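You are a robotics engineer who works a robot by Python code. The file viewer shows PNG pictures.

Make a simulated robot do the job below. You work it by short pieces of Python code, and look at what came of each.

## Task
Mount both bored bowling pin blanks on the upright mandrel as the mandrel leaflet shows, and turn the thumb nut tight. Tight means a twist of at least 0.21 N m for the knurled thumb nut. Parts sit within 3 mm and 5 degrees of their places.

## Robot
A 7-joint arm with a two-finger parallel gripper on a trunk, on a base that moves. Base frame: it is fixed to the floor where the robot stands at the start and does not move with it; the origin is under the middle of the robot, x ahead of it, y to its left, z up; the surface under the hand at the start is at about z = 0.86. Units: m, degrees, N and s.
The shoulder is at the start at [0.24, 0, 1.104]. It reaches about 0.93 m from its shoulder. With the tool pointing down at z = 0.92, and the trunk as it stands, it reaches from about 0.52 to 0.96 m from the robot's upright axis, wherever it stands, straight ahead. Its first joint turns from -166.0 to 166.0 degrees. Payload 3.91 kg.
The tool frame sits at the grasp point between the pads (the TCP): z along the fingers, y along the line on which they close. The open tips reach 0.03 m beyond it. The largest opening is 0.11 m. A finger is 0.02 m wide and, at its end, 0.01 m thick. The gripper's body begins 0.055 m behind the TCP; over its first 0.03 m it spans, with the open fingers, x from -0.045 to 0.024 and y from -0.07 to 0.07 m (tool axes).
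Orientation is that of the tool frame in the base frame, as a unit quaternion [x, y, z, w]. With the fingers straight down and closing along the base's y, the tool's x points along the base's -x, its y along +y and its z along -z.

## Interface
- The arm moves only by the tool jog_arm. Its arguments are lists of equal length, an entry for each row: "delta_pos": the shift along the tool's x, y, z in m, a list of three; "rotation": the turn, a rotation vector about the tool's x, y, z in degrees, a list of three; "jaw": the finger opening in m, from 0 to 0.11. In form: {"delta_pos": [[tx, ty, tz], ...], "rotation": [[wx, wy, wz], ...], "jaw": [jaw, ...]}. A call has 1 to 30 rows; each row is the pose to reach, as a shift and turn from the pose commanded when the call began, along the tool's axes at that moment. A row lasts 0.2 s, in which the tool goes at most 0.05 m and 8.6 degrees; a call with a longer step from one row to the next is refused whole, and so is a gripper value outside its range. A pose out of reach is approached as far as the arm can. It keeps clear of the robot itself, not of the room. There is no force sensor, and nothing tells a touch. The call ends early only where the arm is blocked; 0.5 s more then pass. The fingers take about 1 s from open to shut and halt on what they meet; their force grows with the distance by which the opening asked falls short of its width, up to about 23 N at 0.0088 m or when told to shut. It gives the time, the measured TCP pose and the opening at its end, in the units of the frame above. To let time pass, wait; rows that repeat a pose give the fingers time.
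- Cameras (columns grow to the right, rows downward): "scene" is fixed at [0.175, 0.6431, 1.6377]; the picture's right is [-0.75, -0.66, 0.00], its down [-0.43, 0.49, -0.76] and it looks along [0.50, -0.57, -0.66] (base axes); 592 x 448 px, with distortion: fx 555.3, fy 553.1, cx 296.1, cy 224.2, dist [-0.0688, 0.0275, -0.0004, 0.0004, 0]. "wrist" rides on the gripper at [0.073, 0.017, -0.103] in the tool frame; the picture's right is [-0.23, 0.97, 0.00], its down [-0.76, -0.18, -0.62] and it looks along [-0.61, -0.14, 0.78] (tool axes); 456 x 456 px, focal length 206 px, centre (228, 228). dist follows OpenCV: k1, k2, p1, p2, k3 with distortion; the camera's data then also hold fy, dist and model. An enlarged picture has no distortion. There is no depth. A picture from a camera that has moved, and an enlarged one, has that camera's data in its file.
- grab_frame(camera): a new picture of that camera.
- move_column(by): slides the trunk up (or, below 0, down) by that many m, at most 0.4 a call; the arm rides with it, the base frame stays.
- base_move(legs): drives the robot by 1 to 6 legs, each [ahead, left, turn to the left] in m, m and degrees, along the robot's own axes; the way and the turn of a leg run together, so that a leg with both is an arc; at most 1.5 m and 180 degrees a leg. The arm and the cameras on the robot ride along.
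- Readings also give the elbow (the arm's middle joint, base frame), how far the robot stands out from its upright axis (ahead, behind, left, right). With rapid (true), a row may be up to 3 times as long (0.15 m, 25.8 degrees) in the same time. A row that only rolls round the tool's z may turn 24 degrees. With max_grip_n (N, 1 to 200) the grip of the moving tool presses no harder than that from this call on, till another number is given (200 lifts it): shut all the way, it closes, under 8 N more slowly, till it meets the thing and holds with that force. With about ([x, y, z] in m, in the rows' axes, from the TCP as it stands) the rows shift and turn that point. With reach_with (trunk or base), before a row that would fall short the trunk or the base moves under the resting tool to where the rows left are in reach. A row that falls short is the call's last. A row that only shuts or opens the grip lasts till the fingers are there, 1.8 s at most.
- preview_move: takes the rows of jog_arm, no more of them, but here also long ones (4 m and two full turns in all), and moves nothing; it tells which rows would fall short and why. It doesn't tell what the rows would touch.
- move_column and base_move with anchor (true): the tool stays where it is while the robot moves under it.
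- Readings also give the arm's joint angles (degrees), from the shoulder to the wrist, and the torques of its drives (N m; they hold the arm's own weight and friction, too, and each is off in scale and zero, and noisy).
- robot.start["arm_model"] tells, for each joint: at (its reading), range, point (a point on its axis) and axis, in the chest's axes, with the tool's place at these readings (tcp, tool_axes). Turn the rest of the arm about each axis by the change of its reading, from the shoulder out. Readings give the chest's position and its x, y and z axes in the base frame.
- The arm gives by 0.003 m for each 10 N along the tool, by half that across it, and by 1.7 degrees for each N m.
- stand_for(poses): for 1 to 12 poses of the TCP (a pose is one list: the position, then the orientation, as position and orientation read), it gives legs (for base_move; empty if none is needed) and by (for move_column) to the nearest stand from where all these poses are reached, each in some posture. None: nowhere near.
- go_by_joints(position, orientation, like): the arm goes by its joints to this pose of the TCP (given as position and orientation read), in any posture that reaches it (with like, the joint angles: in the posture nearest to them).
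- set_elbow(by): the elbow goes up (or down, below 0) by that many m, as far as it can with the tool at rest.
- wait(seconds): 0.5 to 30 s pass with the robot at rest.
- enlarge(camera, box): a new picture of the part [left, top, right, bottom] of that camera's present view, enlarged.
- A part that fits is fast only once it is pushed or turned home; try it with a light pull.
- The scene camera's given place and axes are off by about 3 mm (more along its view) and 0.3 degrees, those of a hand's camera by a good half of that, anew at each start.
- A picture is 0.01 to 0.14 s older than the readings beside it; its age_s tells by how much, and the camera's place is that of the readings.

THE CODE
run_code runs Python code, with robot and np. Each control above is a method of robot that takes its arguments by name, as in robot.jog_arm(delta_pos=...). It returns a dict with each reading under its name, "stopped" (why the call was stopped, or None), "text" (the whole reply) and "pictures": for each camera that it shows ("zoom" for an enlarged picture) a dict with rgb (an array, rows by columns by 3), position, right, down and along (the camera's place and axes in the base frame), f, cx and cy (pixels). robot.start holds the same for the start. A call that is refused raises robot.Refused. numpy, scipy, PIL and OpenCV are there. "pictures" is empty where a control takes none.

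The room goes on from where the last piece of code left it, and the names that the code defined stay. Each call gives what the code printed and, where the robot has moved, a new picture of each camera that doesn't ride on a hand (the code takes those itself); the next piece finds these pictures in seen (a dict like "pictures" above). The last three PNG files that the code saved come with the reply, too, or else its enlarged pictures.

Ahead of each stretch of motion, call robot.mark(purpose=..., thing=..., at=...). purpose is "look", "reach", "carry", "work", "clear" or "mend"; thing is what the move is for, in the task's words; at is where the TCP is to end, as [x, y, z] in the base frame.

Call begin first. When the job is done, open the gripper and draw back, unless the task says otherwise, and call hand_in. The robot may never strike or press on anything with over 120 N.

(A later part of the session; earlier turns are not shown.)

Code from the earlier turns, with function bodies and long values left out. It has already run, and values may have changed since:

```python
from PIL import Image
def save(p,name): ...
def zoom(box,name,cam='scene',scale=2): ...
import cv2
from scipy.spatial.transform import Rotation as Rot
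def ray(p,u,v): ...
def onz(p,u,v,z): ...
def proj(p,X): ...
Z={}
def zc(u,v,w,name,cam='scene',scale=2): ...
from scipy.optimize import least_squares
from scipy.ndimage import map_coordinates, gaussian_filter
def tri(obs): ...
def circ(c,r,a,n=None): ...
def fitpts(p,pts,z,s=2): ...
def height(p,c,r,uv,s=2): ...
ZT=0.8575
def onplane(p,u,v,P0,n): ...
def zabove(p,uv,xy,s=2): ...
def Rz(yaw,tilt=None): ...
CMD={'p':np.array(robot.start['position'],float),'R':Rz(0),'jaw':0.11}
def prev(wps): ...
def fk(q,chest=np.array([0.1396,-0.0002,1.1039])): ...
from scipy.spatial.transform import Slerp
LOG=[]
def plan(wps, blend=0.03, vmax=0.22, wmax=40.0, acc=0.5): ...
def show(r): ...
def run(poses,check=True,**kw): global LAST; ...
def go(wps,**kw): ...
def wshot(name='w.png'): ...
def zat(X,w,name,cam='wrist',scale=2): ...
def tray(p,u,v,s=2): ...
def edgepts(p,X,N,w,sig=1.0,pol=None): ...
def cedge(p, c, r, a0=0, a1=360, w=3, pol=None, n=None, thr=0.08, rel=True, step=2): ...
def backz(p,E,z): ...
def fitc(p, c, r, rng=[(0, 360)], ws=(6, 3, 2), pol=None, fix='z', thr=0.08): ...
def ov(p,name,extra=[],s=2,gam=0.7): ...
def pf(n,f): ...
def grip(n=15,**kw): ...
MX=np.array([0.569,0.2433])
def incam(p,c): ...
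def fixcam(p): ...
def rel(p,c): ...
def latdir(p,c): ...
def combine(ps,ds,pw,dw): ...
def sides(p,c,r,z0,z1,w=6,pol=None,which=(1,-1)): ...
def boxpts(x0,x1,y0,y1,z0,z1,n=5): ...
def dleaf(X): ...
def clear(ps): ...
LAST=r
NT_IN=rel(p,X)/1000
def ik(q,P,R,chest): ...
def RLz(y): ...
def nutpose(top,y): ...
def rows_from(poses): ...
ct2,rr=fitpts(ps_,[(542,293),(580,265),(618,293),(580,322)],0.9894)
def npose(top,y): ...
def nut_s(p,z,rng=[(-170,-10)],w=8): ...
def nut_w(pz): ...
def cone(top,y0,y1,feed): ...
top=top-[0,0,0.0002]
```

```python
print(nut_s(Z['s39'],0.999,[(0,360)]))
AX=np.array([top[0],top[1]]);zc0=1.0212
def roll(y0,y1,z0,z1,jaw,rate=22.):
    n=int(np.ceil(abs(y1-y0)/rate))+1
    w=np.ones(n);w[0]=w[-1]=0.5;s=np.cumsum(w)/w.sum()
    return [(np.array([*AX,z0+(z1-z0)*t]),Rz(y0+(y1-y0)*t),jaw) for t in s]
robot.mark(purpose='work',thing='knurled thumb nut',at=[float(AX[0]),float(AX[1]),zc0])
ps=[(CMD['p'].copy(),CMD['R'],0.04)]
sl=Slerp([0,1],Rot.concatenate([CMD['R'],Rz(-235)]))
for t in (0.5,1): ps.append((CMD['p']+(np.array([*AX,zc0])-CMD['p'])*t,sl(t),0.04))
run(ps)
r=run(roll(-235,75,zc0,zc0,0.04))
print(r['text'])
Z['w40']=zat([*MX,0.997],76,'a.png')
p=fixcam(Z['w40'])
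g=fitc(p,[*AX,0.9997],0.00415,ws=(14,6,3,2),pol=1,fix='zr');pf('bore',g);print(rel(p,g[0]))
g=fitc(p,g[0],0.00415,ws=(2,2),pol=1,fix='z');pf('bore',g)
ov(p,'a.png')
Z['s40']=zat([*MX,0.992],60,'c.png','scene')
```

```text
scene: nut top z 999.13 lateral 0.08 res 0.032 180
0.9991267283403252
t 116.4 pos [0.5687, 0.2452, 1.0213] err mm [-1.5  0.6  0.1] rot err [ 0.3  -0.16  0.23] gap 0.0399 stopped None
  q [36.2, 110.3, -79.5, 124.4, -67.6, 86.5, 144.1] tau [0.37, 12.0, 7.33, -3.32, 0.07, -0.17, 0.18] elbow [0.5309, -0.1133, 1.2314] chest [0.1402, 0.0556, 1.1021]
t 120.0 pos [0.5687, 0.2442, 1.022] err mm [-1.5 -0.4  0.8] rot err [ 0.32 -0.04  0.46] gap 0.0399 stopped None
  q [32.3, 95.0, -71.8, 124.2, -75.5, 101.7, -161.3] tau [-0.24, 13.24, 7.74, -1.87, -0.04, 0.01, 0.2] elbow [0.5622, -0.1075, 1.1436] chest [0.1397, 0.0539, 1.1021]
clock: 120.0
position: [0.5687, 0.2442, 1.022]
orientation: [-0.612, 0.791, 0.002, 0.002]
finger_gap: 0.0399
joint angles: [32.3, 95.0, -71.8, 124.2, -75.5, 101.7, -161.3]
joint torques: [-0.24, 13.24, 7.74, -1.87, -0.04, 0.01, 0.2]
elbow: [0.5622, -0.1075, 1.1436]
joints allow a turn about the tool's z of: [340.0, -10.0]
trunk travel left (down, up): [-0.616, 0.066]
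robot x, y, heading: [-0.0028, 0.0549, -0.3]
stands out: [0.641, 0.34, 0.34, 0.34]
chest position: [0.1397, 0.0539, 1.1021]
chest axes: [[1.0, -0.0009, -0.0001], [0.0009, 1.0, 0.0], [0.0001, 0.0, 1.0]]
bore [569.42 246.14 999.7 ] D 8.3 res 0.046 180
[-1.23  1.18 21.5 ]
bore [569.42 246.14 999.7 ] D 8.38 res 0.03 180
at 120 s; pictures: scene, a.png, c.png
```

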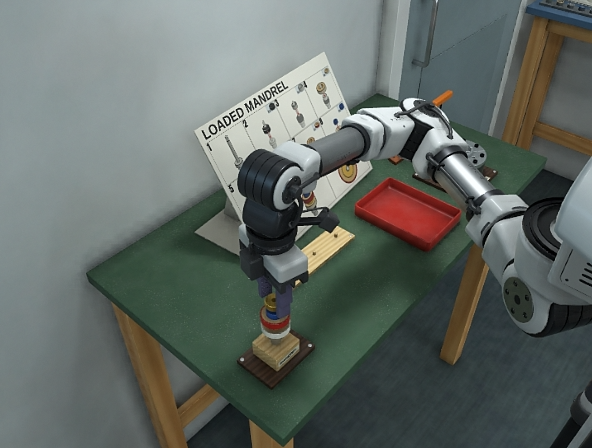

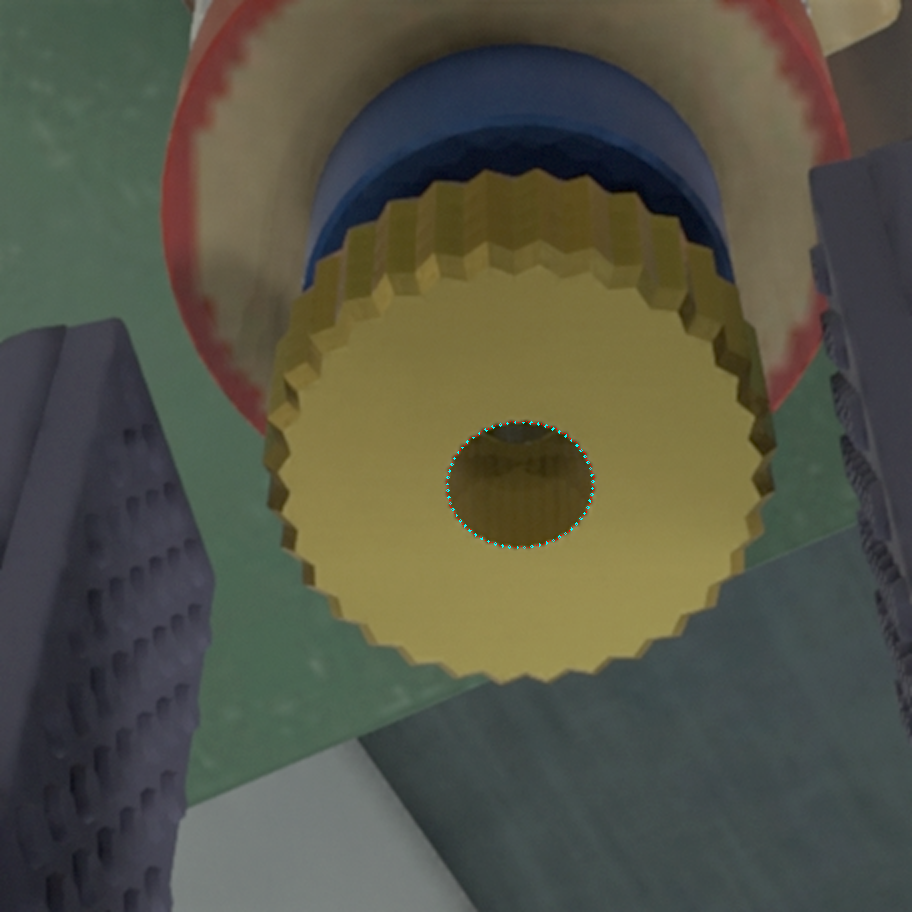

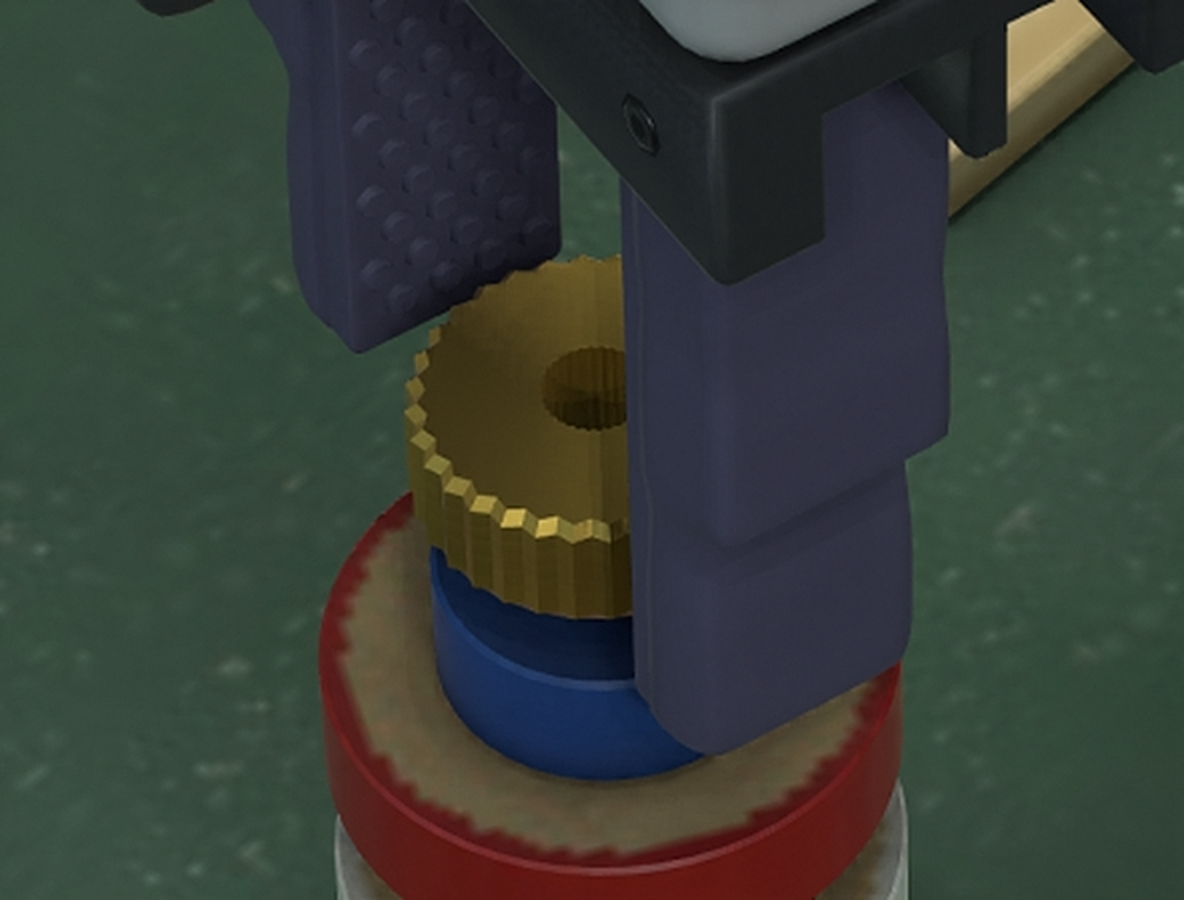

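```python
AX=AX+[-0.0009,0.0007];PITCH=0.00125
def stroke(y0,y1,n=10,rate=22.,first=False):
    z0=CMD['p'][2];z1=z0-PITCH*(y0-y1)/360
    ps=([(np.array([*AX,z0]),Rz(y0),0.04)] if first else [])+[(np.array([*AX,z0]),Rz(y0),0.0)]+roll(y0,y1,z0,z1,0.0,rate)
    return run(ps,max_grip_n=n)
def back(y0,y1):
    z0=CMD['p'][2]
    return run([(CMD['p'].copy(),CMD['R'],0.038)]+roll(y0,y1,z0,z0,0.038))
r=stroke(75,-245,first=True)
Z['s41']=zat([*MX,0.992],60,'c.png','scene');zn=nut_s(Z['s41'],0.998,[(0,360)])
Z['w41']=zat([*MX,0.997],76,'a.png')
p=fixcam(Z['w41']);g=fitc(p,CMD['p']-[0,0,0.021],0.00415,ws=(14,6,3,2),pol=1,fix='zr');print(rel(p,g[0]))
```

```text
t 124.7 pos [0.5678, 0.2466, 1.0207] err mm [-1.5  1.3  0.6] rot err [ 0.25 -0.03  0.16] gap 0.0293 stopped None
  q [35.8, 109.1, -79.1, 124.4, -68.4, 87.6, 154.9] tau [0.44, 12.93, 7.23, -3.35, 0.07, -0.09, 0.23] elbow [0.5343, -0.1152, 1.2253] chest [0.1397, 0.0557, 1.1022]
scene: nut top z 998.01 lateral 0.07 res 0.037 180
[ 2.0e-02 -6.0e-02  2.1e+01]
at 125 s; pictures: scene, c.png, a.png
```

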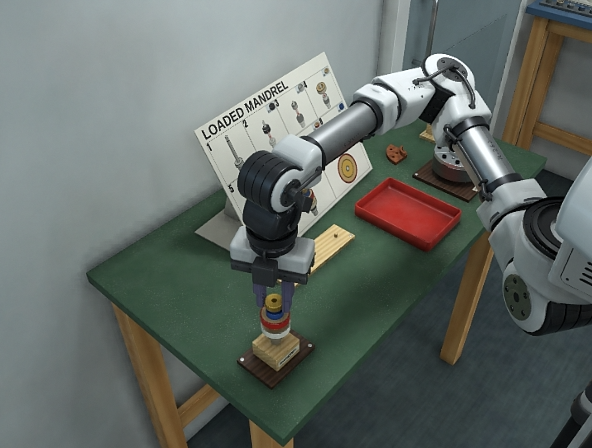

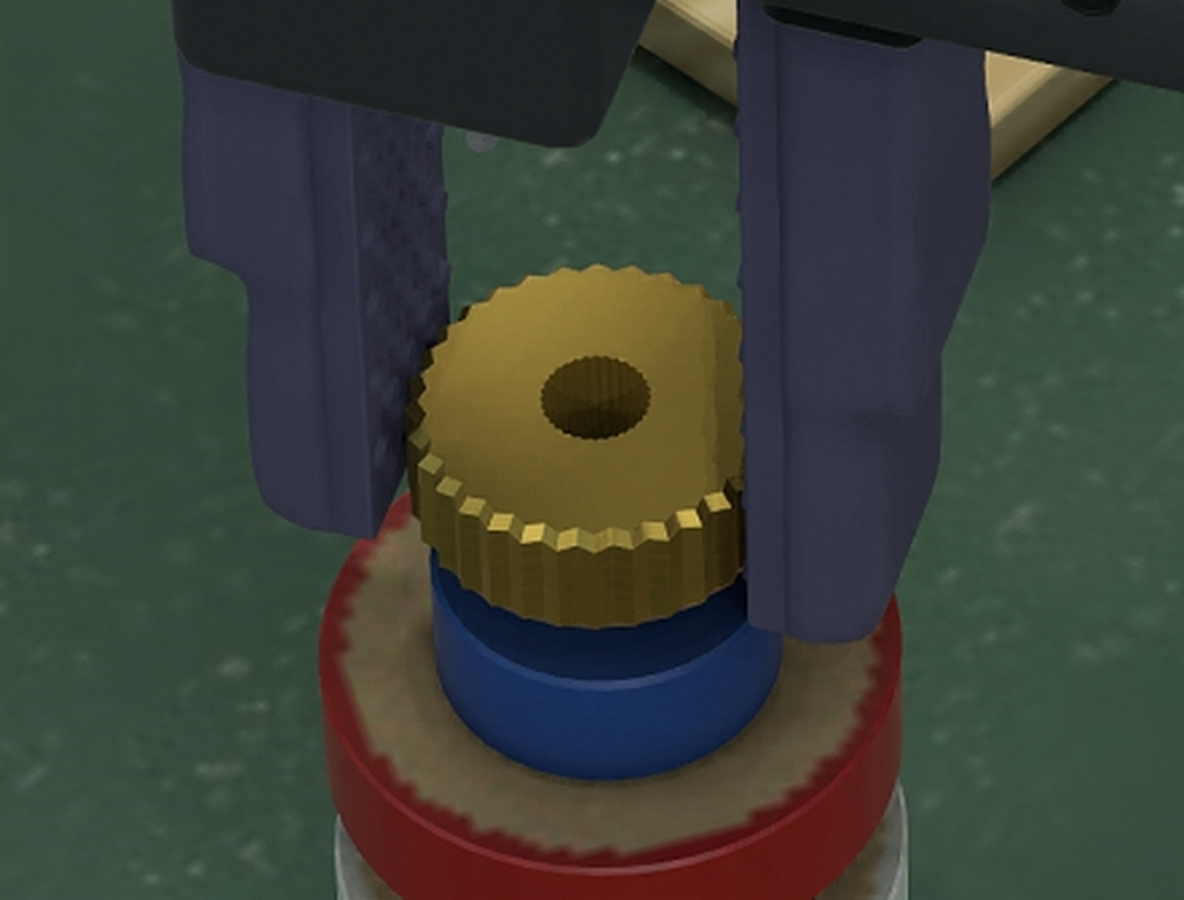

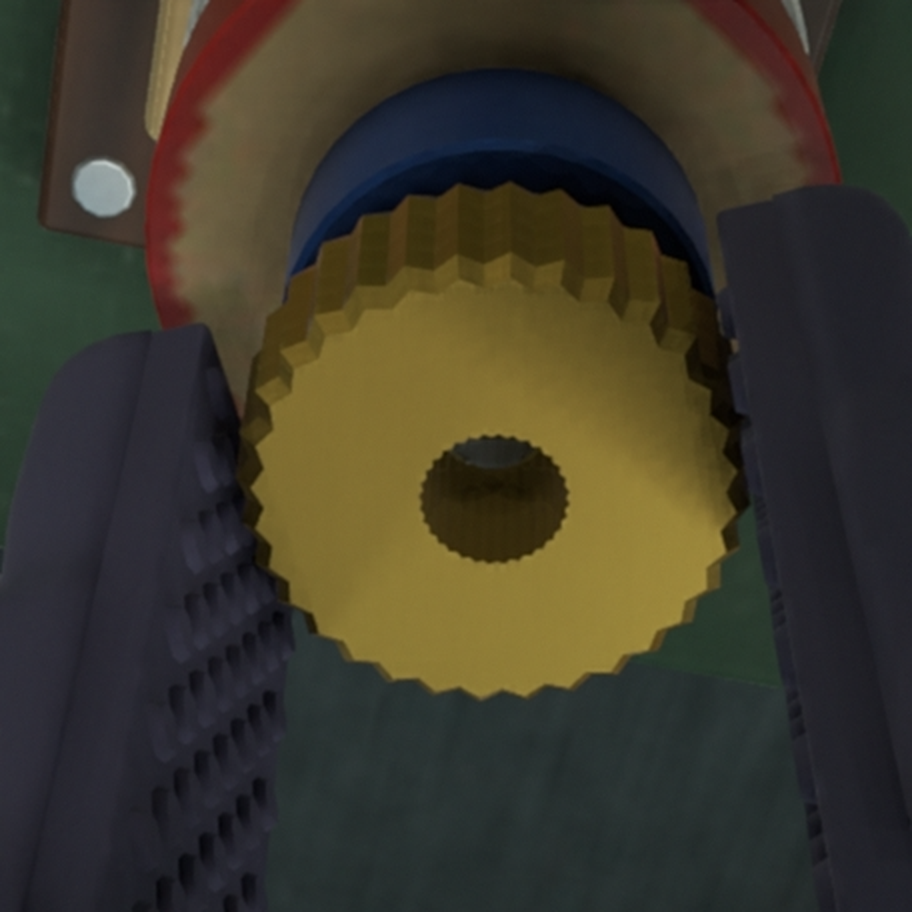

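```python
hist=[zn]
for k in range(4):
    back(-245,75)
    r=stroke(75,-245)
    Z['s42']=zat([*MX,0.992],60,'c.png','scene');zn=nut_s(Z['s42'],hist[-1]-0.001,[(0,360)])
    adv=hist[-1]-zn;hist.append(zn);print('advance',round(adv*1000,2),'tau7',r['joint torques'][6])
    if adv<0.00102 or abs(r['joint torques'][6]-0.22)>0.12: break
Z['w42']=zat([*MX,0.995],76,'a.png')
```

```text
t 129.0 pos [0.5673, 0.2464, 1.0203] err mm [-2.   1.1  0.2] rot err [-0.09 -0.07  0.46] gap 0.0381 stopped None
  q [32.4, 96.8, -73.0, 124.3, -74.7, 100.1, -161.2] tau [-0.16, 13.83, 7.47, -2.02, -0.03, -0.04, 0.26] elbow [0.5608, -0.1097, 1.1542] chest [0.1396, 0.0548, 1.1013]
t 133.6 pos [0.5688, 0.2463, 1.0194] err mm [-0.5  1.   0.4] rot err [-0.06 -0.1  -0.09] gap 0.029 stopped None
  q [36.2, 112.2, -80.6, 124.3, -66.6, 85.0, 153.9] tau [-1.12, 12.12, 7.34, -2.59, 0.51, -0.7, 0.25] elbow [0.5291, -0.1131, 1.2428] chest [0.1398, 0.0546, 1.1011]
scene: nut top z 996.9 lateral 0.07 res 0.034 180
advance 1.11 tau7 0.25
t 137.9 pos [0.5689, 0.2466, 1.0196] err mm [-0.4  1.3  0.6] rot err [0.11 0.23 0.46] gap 0.0381 stopped None
  q [31.9, 94.7, -72.1, 124.2, -75.6, 101.8, -161.0] tau [0.58, 13.46, 7.53, -1.81, 0.01, 0.0, 0.22] elbow [0.5599, -0.1047, 1.1419] chest [0.1398, 0.0548, 1.1015]
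t 142.5 pos [0.5682, 0.2472, 1.019] err mm [-1.1  1.9  1.1] rot err [ 0.19 -0.12 -0.09] gap 0.0291 stopped None
  q [35.8, 109.3, -79.5, 124.4, -68.3, 87.2, 155.0] tau [-0.56, 12.28, 7.7, -2.32, 0.54, -0.76, 0.16] elbow [0.5331, -0.1165, 1.2269] chest [0.1396, 0.0547, 1.1014]
scene: nut top z 995.8 lateral 0.08 res 0.032 180
advance 1.1 tau7 0.16
t 146.6 pos [0.5678, 0.2473, 1.0187] err mm [-1.5  2.   0.8] rot err [0.18 0.14 0.37] gap 0.0381 stopped None
  q [32.6, 96.7, -73.3, 124.3, -74.7, 99.6, -161.4] tau [0.36, 13.21, 7.42, -2.18, -0.09, 0.0, 0.19] elbow [0.5588, -0.1079, 1.1512] chest [0.1396, 0.0548, 1.101]
t 151.5 pos [0.5675, 0.2461, 1.0177] err mm [-1.8  0.8  0.9] rot err [ 0.1  -0.06  0.16] gap 0.0291 stopped None
  q [36.2, 111.9, -80.9, 124.5, -66.9, 84.6, 153.8] tau [0.03, 11.8, 7.08, -3.65, 0.02, -0.12, 0.24] elbow [0.5277, -0.115, 1.2404] chest [0.1411, 0.0551, 1.101]
scene: nut top z 995.12 lateral 0.07 res 0.04 174
advance 0.67 tau7 0.24
at 151 s; pictures: scene, c.png, a.png
```

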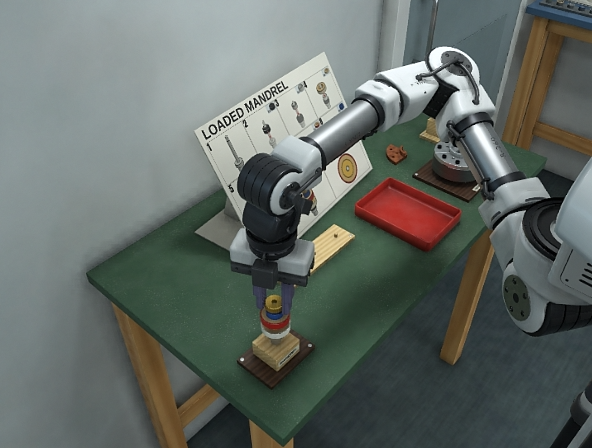

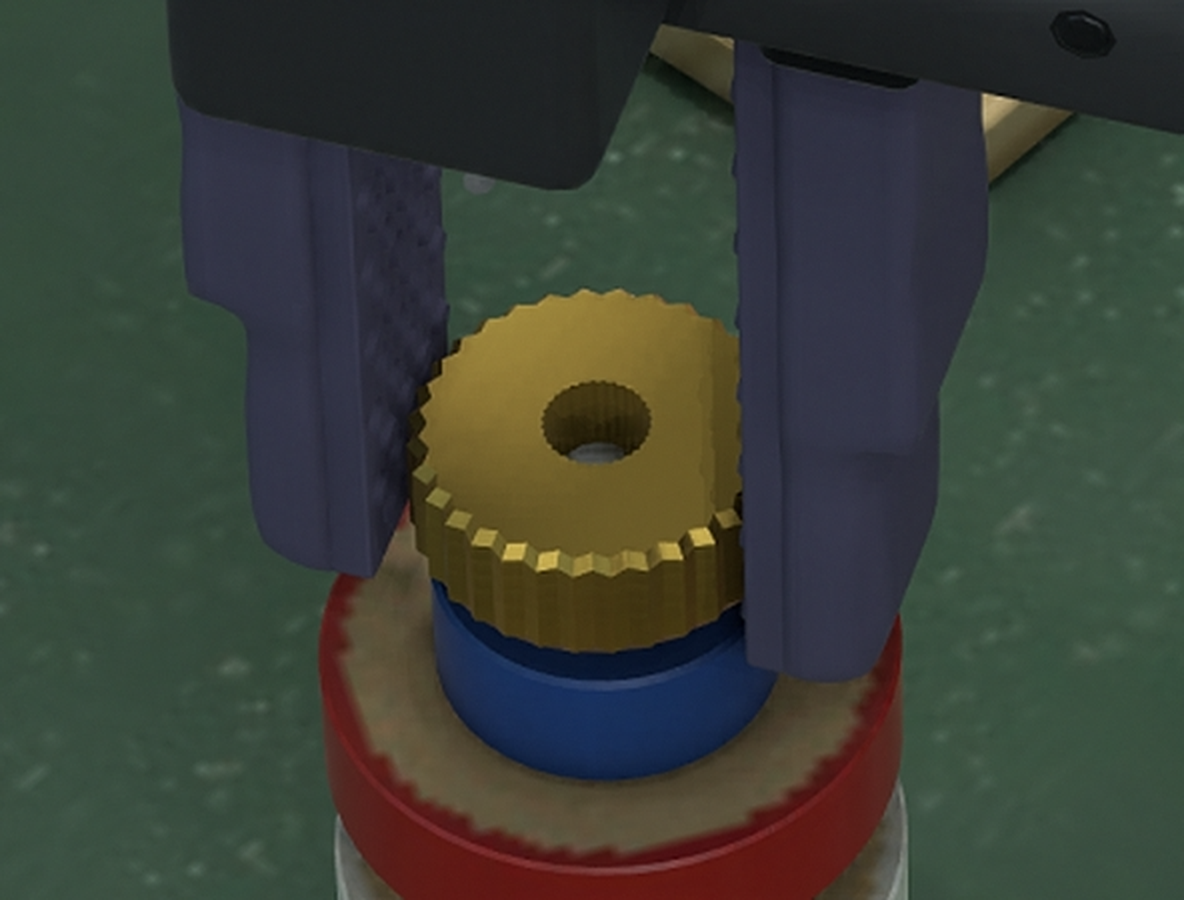

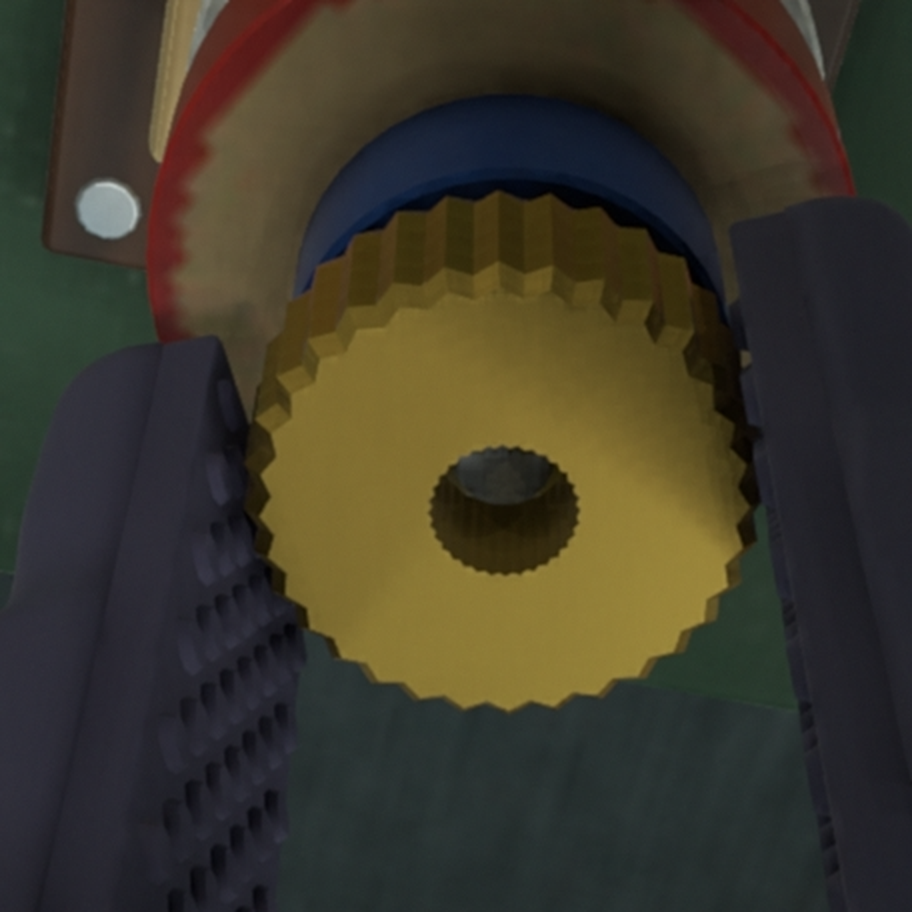

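```python
def teeth(p,z,rng=None):
    # phase of the knurl in the scene picture, from the brightness along the near chamfer
    az=np.degrees(np.arctan2(p['position'][1]-ct2[1],p['position'][0]-ct2[0]))
    a=np.arange(*(rng or (-45,45)),0.25)+az
    U=proj(p,circ([*ct2[:2],z-0.0004],0.0141,a))-0.5
    v=map_coordinates(p['rgb'].astype(float).sum(-1),[U[:,1],U[:,0]],order=1)
    v=v-np.convolve(v,np.ones(41)/41,'same');w=np.hanning(len(v))
    best=max(range(30,46),key=lambda n:abs((v*w*np.exp(-1j*np.radians(a)*n)).sum()))
    return best,round(float(np.degrees(-np.angle((v*w*np.exp(-1j*np.radians(a)*36)).sum()))/36%10),2)
print(teeth(Z['s42'],zn))
z0=CMD['p'][2]
r=run([(np.array([*AX,z0]),Rz(y),0.0) for y in (-245,-245,-249,-253,-257)],max_grip_n=200)
Z['s43']=zat([*MX,0.992],60,'c.png','scene');zn=nut_s(Z['s43'],zn,[(0,360)]);print(teeth(Z['s43'],zn))
Z['w43']=zat([*MX,0.995],76,'a.png')
print([float(l.split('joint torques: ')[1].split('\n')[0].strip('[]').split(',')[6]) for l in LOG])
```

```text
(36, 6.64)
t 152.9 pos [0.5692, 0.2457, 1.0158] err mm [-0.1  0.4 -1. ] rot err [0.16 0.02 0.4 ] gap 0.0292 stopped None
  q [36.5, 113.1, -81.6, 124.6, -66.4, 83.4, 165.0] tau [-0.19, 12.47, 6.86, -3.55, 0.11, -0.32, 0.46] elbow [0.5244, -0.1142, 1.2475] chest [0.1407, 0.0547, 1.1015]
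scene: nut top z 995.12 lateral 0.07 res 0.036 155
(36, 4.28)
[0.17, 0.15, 0.21, 0.17, 0.22, 0.2, 0.24, 0.23, 0.22, 0.22, 0.26, 0.19, 0.18, 0.17, 0.29, 0.25, 0.24, 0.22, 0.21, 0.24, 0.22, 0.24, 0.24, 0.23, 0.18, 0.26, 0.22, 0.25, 0.23, 0.23, 0.26, 0.18, 0.28, 0.24, 0.19, 0.24, 0.18, 0.19, 0.28, 0.22, 0.27, 0.26, 0.14, 0.23, 0.25, 0.26, 0.18, 0.2, 0.23, 0.26, 0.25, 0.22, 0.16, 0.19, 0.24, 0.46]
at 153 s; pictures: scene, c.png, a.png
```

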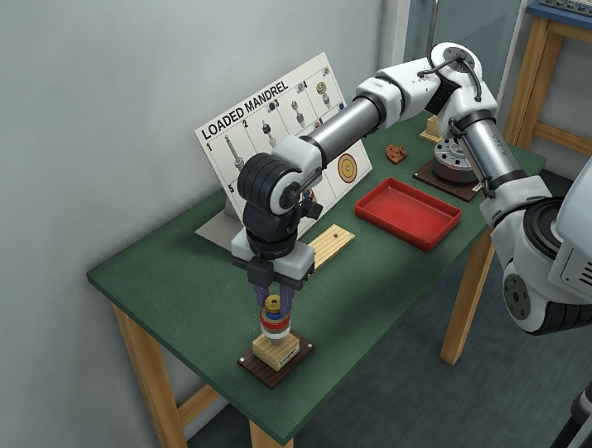

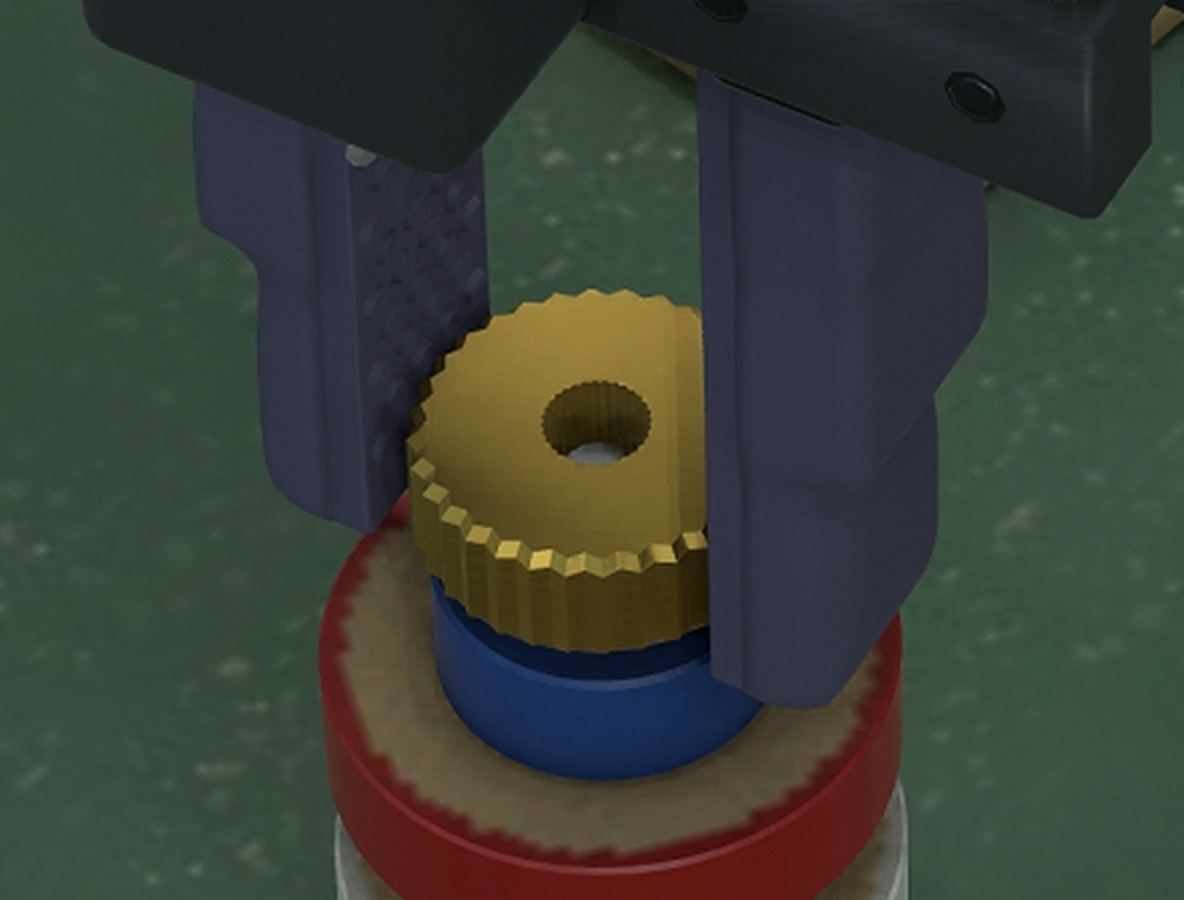

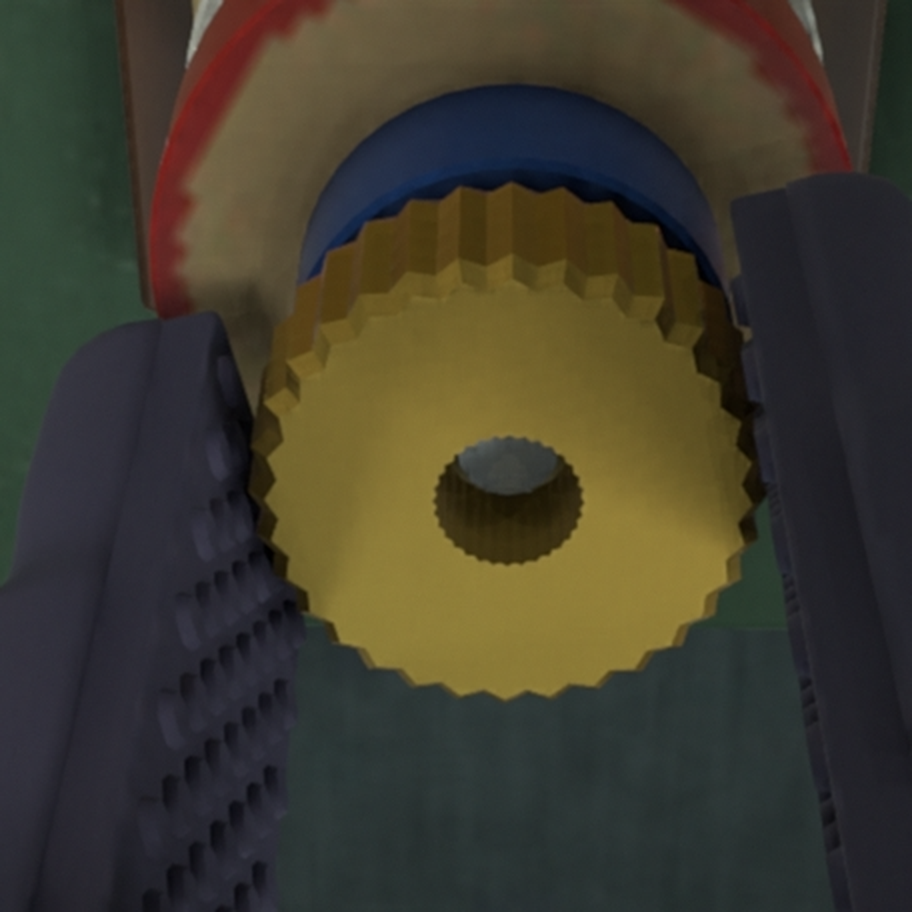

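```python
for i in range(4):
    r=robot.wait(seconds=0.5);print(r['clock'],r['joint torques'],r['joint angles'][6])
def phase(p,c,rngs):
    a=np.concatenate([np.arange(x,y,0.5) for x,y in rngs])+np.degrees(np.arctan2(p['position'][1]-c[1],p['position'][0]-c[0]))
    rs=np.linspace(0.0128,0.0156,15);acc=[]
    for rr in rs:
        U=proj(p,circ(c,rr,a))-0.5;im=p['rgb'].astype(float)
        v=map_coordinates(im[...,0]-im[...,2],[U[:,1],U[:,0]],order=1);acc.append(v)
    v=np.mean(acc,0);v=v-np.polyval(np.polyfit(a,v,3),a);w=np.hanning(len(v))
    F=(v*w*np.exp(-1j*np.radians(a)*36)).sum();return round(float(np.degrees(-np.angle(F))/36%10),2),round(abs(F)/w.sum(),2)
for k in ('s41','s42','s43'):
    z={'s41':0.99801,'s42':0.99512,'s43':0.99512}[k];print(k,phase(Z[k],[*ct2[:2],z],[(150,215)]))
for k in ('w41','w42','w43'):
    p=fixcam(Z[k]);g=fitc(p,Z[k]['cmd'][0]-[0,0,0.0205],0.00415,ws=(14,6,3,2),pol=1,fix='zr');print(k,rel(p,g[0]),phase(p,g[0],[(130,230)]))
```

```text
153.4 [0.0, 12.75, 7.4, -3.48, -0.15, -0.52, 0.43] 165.1
153.9 [-0.08, 12.48, 7.66, -3.64, -0.08, -0.56, 0.33] 165.1
154.4 [-0.29, 12.23, 7.89, -3.36, 0.0, -0.53, 0.25] 165.2
154.9 [-0.38, 12.08, 7.58, -4.07, 0.12, -0.41, 0.19] 165.2
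s41 (3.2, np.float64(2.63))
s42 (7.34, np.float64(2.84))
s43 (5.34, np.float64(2.84))
w41 [ 0.31  0.   20.5 ] (9.2, np.float64(1.17))
w42 [ 0.36 -0.1  20.5 ] (3.27, np.float64(1.17))
w43 [-0.62 -0.07 20.5 ] (9.44, np.float64(1.1))
at 155 s; pictures: scene
```

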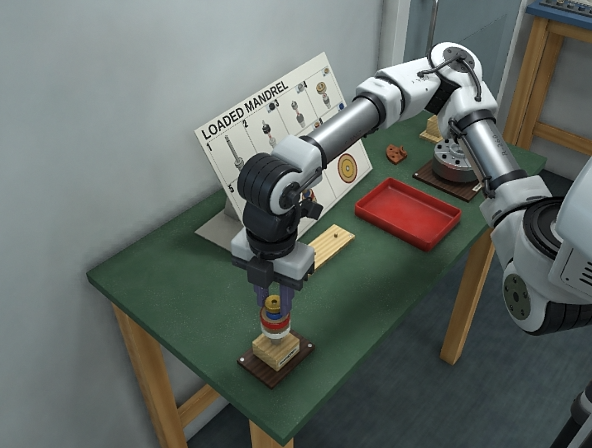

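```python
ph0=phase(zat([*MX,0.992],60,'b.png','scene'),[*ct2[:2],0.99512],[(150,215)]);print(ph0)
back(-257,-205)
z0=CMD['p'][2]
r=run([(np.array([*AX,z0]),Rz(y),0.0) for y in (-205,-205,-210,-218,-226,-234,-242)],max_grip_n=200)
Z['s44']=zat([*MX,0.992],60,'c.png','scene');zn=nut_s(Z['s44'],zn,[(0,360)]);print(phase(Z['s44'],[*ct2[:2],0.9951],[(150,215)]),teeth(Z['s44'],zn))
```

```text
(5.28, np.float64(2.81))
t 156.8 pos [0.5652, 0.2458, 1.0166] err mm [-4.1  0.5 -0.2] rot err [ 0.29 -0.3   0.04] gap 0.0385 stopped None
  q [35.0, 105.9, -78.0, 124.7, -70.5, 90.2, 116.3] tau [-0.23, 12.58, 7.83, -3.14, 0.07, -0.01, 0.19] elbow [0.5416, -0.1176, 1.2061] chest [0.1406, 0.0547, 1.1011]
t 159.4 pos [0.5655, 0.2457, 1.0166] err mm [-3.8  0.4 -0.2] rot err [ 0.29 -0.18  0.31] gap 0.0291 stopped None
  q [36.1, 111.0, -80.4, 124.6, -67.5, 85.4, 151.1] tau [0.33, 12.65, 8.16, -3.57, -0.02, -0.09, 0.28] elbow [0.5306, -0.1138, 1.2368] chest [0.1409, 0.0547, 1.101]
scene: nut top z 995.11 lateral 0.07 res 0.033 180
(5.01, np.float64(2.51)) (36, 4.13)
at 159 s; pictures: scene, b.png, c.png
```

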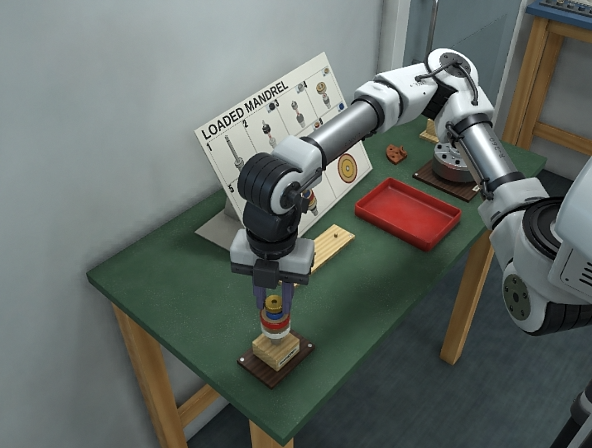

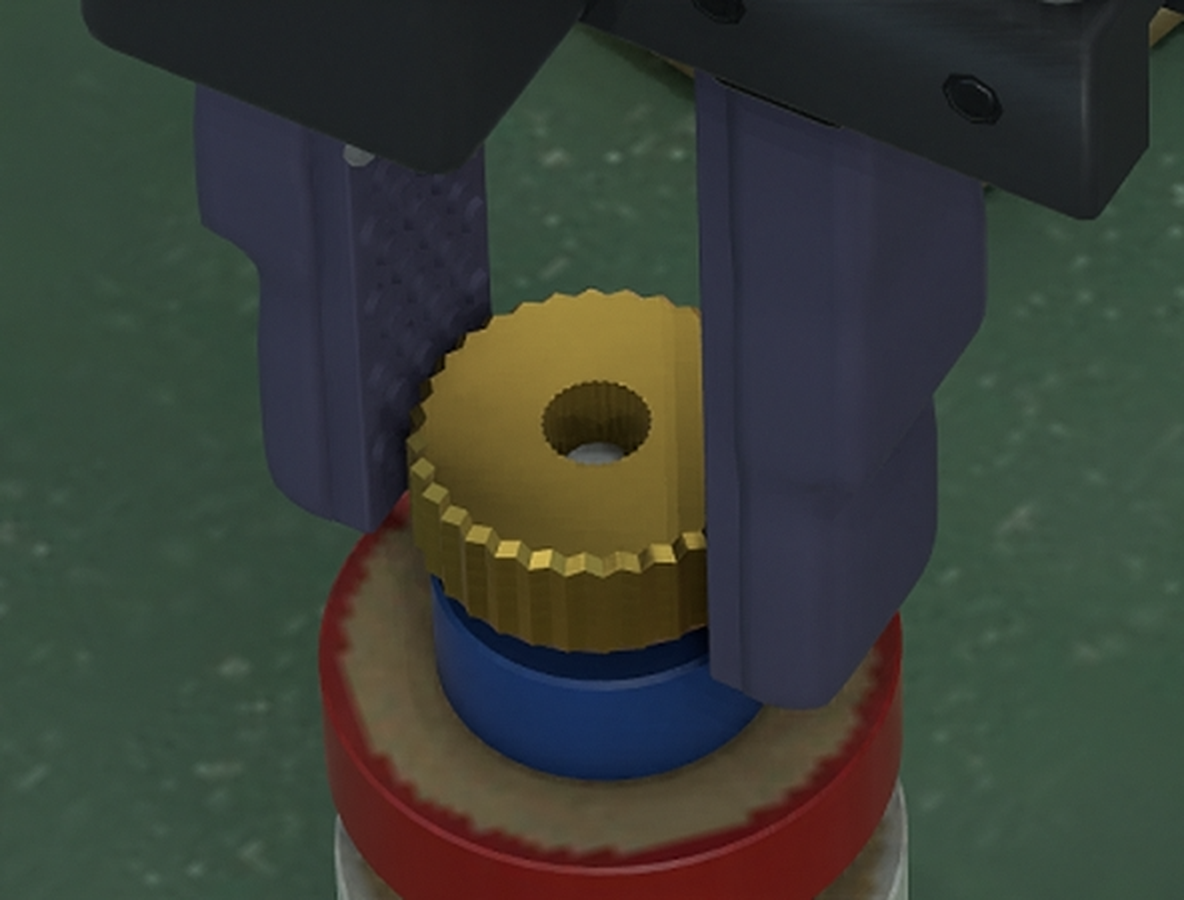

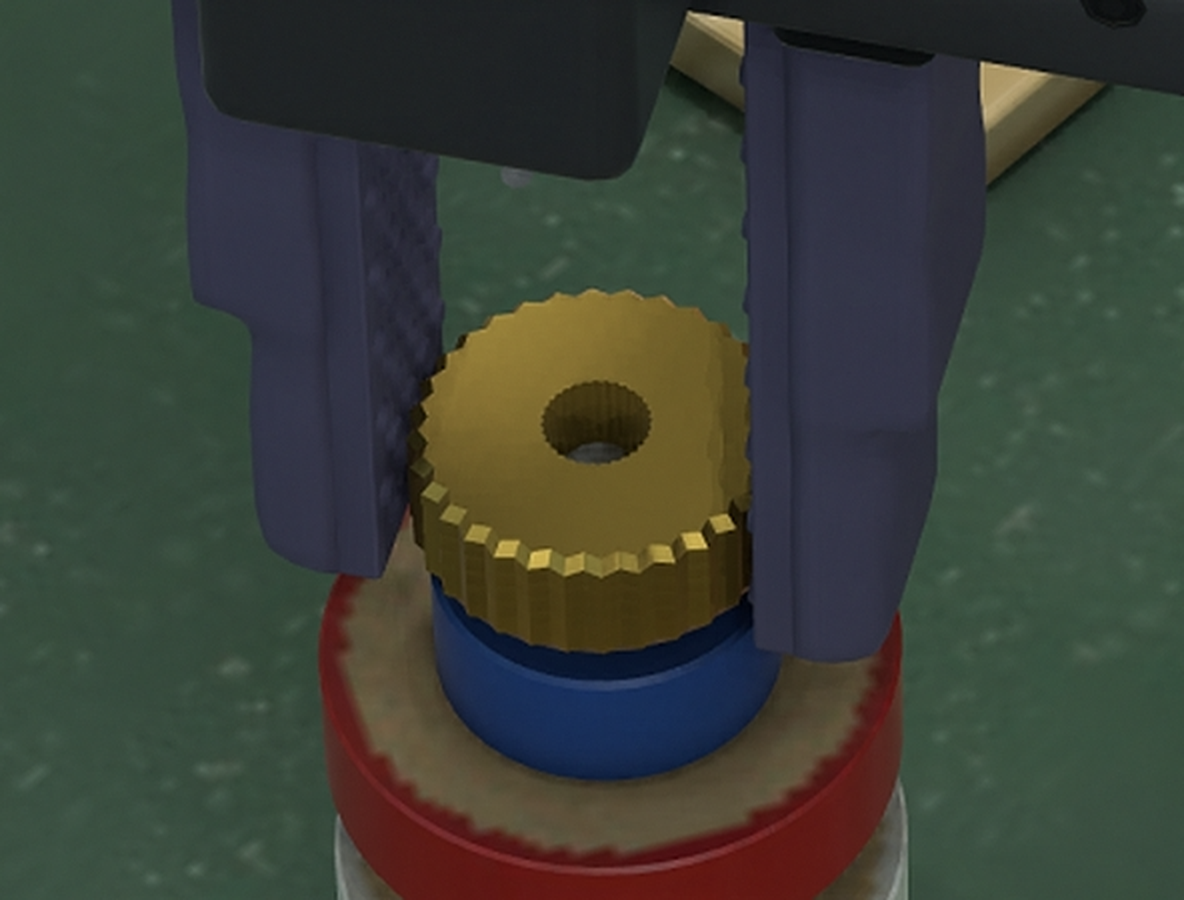

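```python
r=run([(np.array([*AX,z0]),Rz(-242-d),0.0) for d in (0.8,1.6,2.4,3.1,3.6,4.0)])
Z['s45']=zat([*MX,0.992],60,'c.png','scene');zn=nut_s(Z['s45'],zn,[(0,360)]);print(phase(Z['s45'],[*ct2[:2],0.9951],[(150,215)]),teeth(Z['s45'],zn))
```

```text
t 160.9 pos [0.5657, 0.2454, 1.0167] err mm [-3.6  0.1 -0.1] rot err [ 0.35 -0.09  0.34] gap 0.0291 stopped None
  q [36.3, 111.7, -80.7, 124.6, -67.1, 84.7, 154.7] tau [0.85, 12.67, 7.02, -2.69, 0.44, 0.15, 0.44] elbow [0.5303, -0.1142, 1.2408] chest [0.1409, 0.0548, 1.1011]
scene: nut top z 995.12 lateral 0.07 res 0.032 165
(4.86, np.float64(2.73)) (36, 4.04)
at 161 s; pictures: scene, c.png
```

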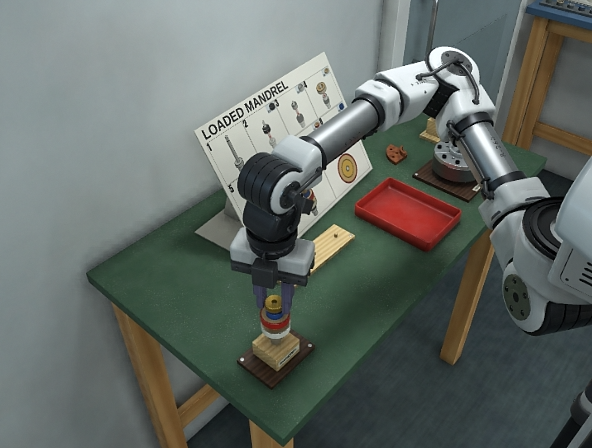

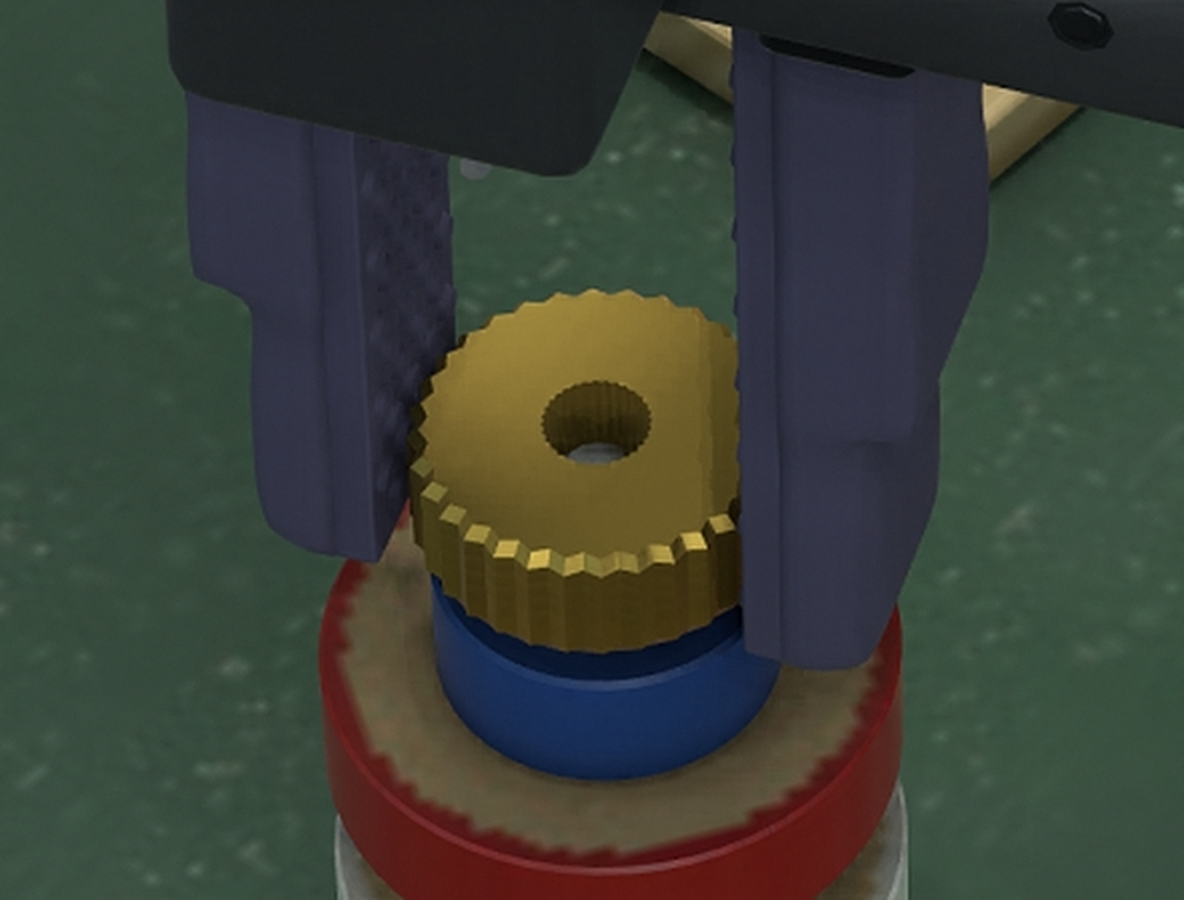

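```python
def wfeat():
    return robot.enlarge(camera='wrist',box=[60,0,400,200])['pictures']['zoom']
seq=[(wfeat(),LAST['joint torques'][6],LAST['clock'])]
for i in range(5):
    r=robot.wait(seconds=0.5);seq.append((wfeat(),r['joint torques'][6],r['clock']))
def yawdiff(a,b):
    ga=cv2.cvtColor(a['rgb'],cv2.COLOR_RGB2GRAY);gb=cv2.cvtColor(b['rgb'],cv2.COLOR_RGB2GRAY)
    m=np.zeros_like(ga);m[:int(ga.shape[0]*0.62)]=255
    P=cv2.goodFeaturesToTrack(ga,300,0.005,6,mask=m)
    Q,st,_=cv2.calcOpticalFlowPyrLK(ga,gb,P,None,winSize=(21,21));P=P[st[:,0]==1,0];Q=Q[st[:,0]==1,0]
    A=backz(a,P,ZT)[:,:2];B=backz(a,Q,ZT)[:,:2]
    ok=(A[:,0]>0.46)&(A[:,1]<0.35)&(np.linalg.norm(A-MX,axis=1)>0.09)
    M,inl=cv2.estimateAffinePartial2D((A[ok]*1000).astype(np.float32),(B[ok]*1000).astype(np.float32),ransacReprojThreshold=0.3)
    return round(float(np.degrees(np.arctan2(M[1,0],M[0,0]))),3),int(inl.sum())
for p,t,c in seq: print(c,t,yawdiff(seq[0][0],p))
Image.fromarray(seq[0][0]['rgb']).save('a.png')
```

```text
160.9 0.44 (0.0, 111)
161.4 0.32 (0.829, 4)
161.9 0.25 (0.447, 5)
162.4 0.26 (0.681, 4)
162.9 0.22 (-0.288, 4)
163.4 0.2 (0.186, 7)
at 163 s; pictures: scene, a.png
```

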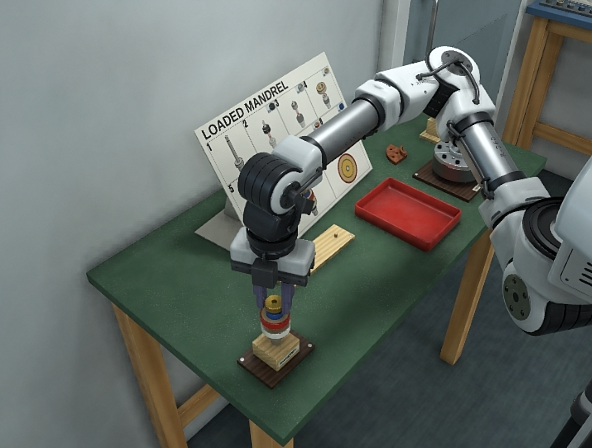

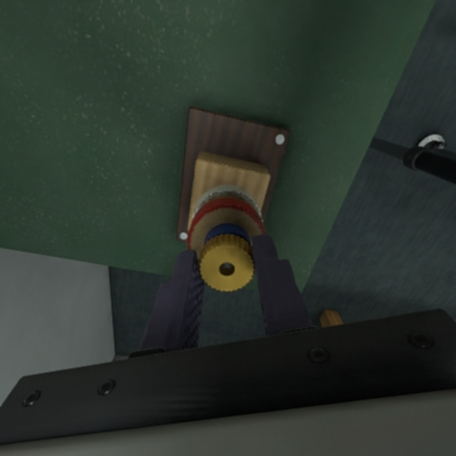

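```python
def yawdirect(a,b):
    ga=gaussian_filter(a['rgb'].astype(float),(1.2,1.2,0));gb=gaussian_filter(b['rgb'].astype(float),(1.2,1.2,0))
    vv,uu=np.mgrid[6:270:2,6:450:2];U=np.c_[uu.ravel(),vv.ravel()]+0.5
    X=backz(a,U,ZT)
    ok=(X[:,0]>0.45)&(X[:,1]<0.358)&~((U[:,0]>165)&(U[:,0]<310)&(U[:,1]>95))
    X=X[ok];U=U[ok];I0=ga[U[:,1].astype(int),U[:,0].astype(int)]
    def res(v):
        Y=Rot.from_euler('z',v[0],degrees=True).apply(X-[*MX,0])+[*MX,0]+[v[1]*1e-3,v[2]*1e-3,0]
        Q=proj(a,Y)-0.5
        return (np.stack([map_coordinates(gb[...,k],[Q[:,1],Q[:,0]],order=1) for k in range(3)],1)*v[3]-I0).ravel()
    s=least_squares(res,[0.05,0.05,0.05,1],loss='soft_l1',f_scale=2.,diff_step=None,x_scale=[0.1,0.2,0.2,0.01]);return s.x.round(3)
for p,t,c in seq[1:]: print(c,t,yawdirect(seq[0][0],p),p['age_s'])
```

```text
161.4 0.32 [ 0.157 -0.029 -0.007  0.776] 0.036
161.9 0.25 [ 0.217 -0.077 -0.025  0.847] 0.046
162.4 0.26 [ 0.262 -0.163 -0.055  0.82 ] 0.024
162.9 0.22 [ 0.291 -0.175 -0.069  0.82 ] 0.034
163.4 0.2 [ 0.302 -0.177 -0.08   0.913] 0.045
at 163 s; pictures: none, as the robot has not moved
```

```python
def nutpos_cam():
    z=zat([*MX,0.995],60,'a.png');p=fixcam(z)
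    W=fixcam(dict(robot.grab_frame(camera='wrist')['pictures']['wrist'],cmd=z['cmd']))
    return z,p
za,pa=nutpos_cam();sa=zat([*MX,1.0],70,'b.png','scene');ta=LAST
r=go([dict(p=CMD['p']+[0,0,0.007],v=0.012)])
zb_,pb=nutpos_cam();sb=zat([*MX,1.0],70,'c.png','scene')
def shift(a,b,box):
    x0,y0,x1,y1=box;ga=cv2.cvtColor(a['rgb'],cv2.COLOR_RGB2GRAY).astype(np.float32);gb=cv2.cvtColor(b['rgb'],cv2.COLOR_RGB2GRAY).astype(np.float32)
    m=cv2.matchTemplate(gb,ga[y0:y1,x0:x1],cv2.TM_CCOEFF_NORMED);j,i=np.unravel_index(m.argmax(),m.shape);return i-x0,j-y0,float(m.max())
print(sa['cx'],sa['cy'],sb['cx'],sb['cy'])
print('finger px',shift(sa,sb,(105,140,185,320)),'nut px',shift(sa,sb,(250,220,340,350)),'px per mm',(proj(sa,[*MX,1.0])-proj(sa,[*MX,1.001])))
```

```text
t 164.6 pos [0.5688, 0.2461, 1.0209] err mm [-0.5  0.8 -2.9] rot err [ 0.35 -0.09 -0.08] gap 0.0291 stopped None
  q [36.5, 112.1, -80.2, 124.4, -66.5, 85.0, 155.0] tau [-0.04, 13.76, 11.16, -5.04, 0.32, 0.28, 0.15] elbow [0.5288, -0.1109, 1.2427] chest [0.1409, 0.0551, 1.1006]
482.7 -413.5 482.7 -413.5
finger px (np.int64(-2), np.int64(-16), 0.9405477643013) nut px (np.int64(0), np.int64(0), 0.9978043437004089) px per mm [[0.14474566 3.70834656]]
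at 165 s; pictures: scene, b.png, a.png, c.png
```

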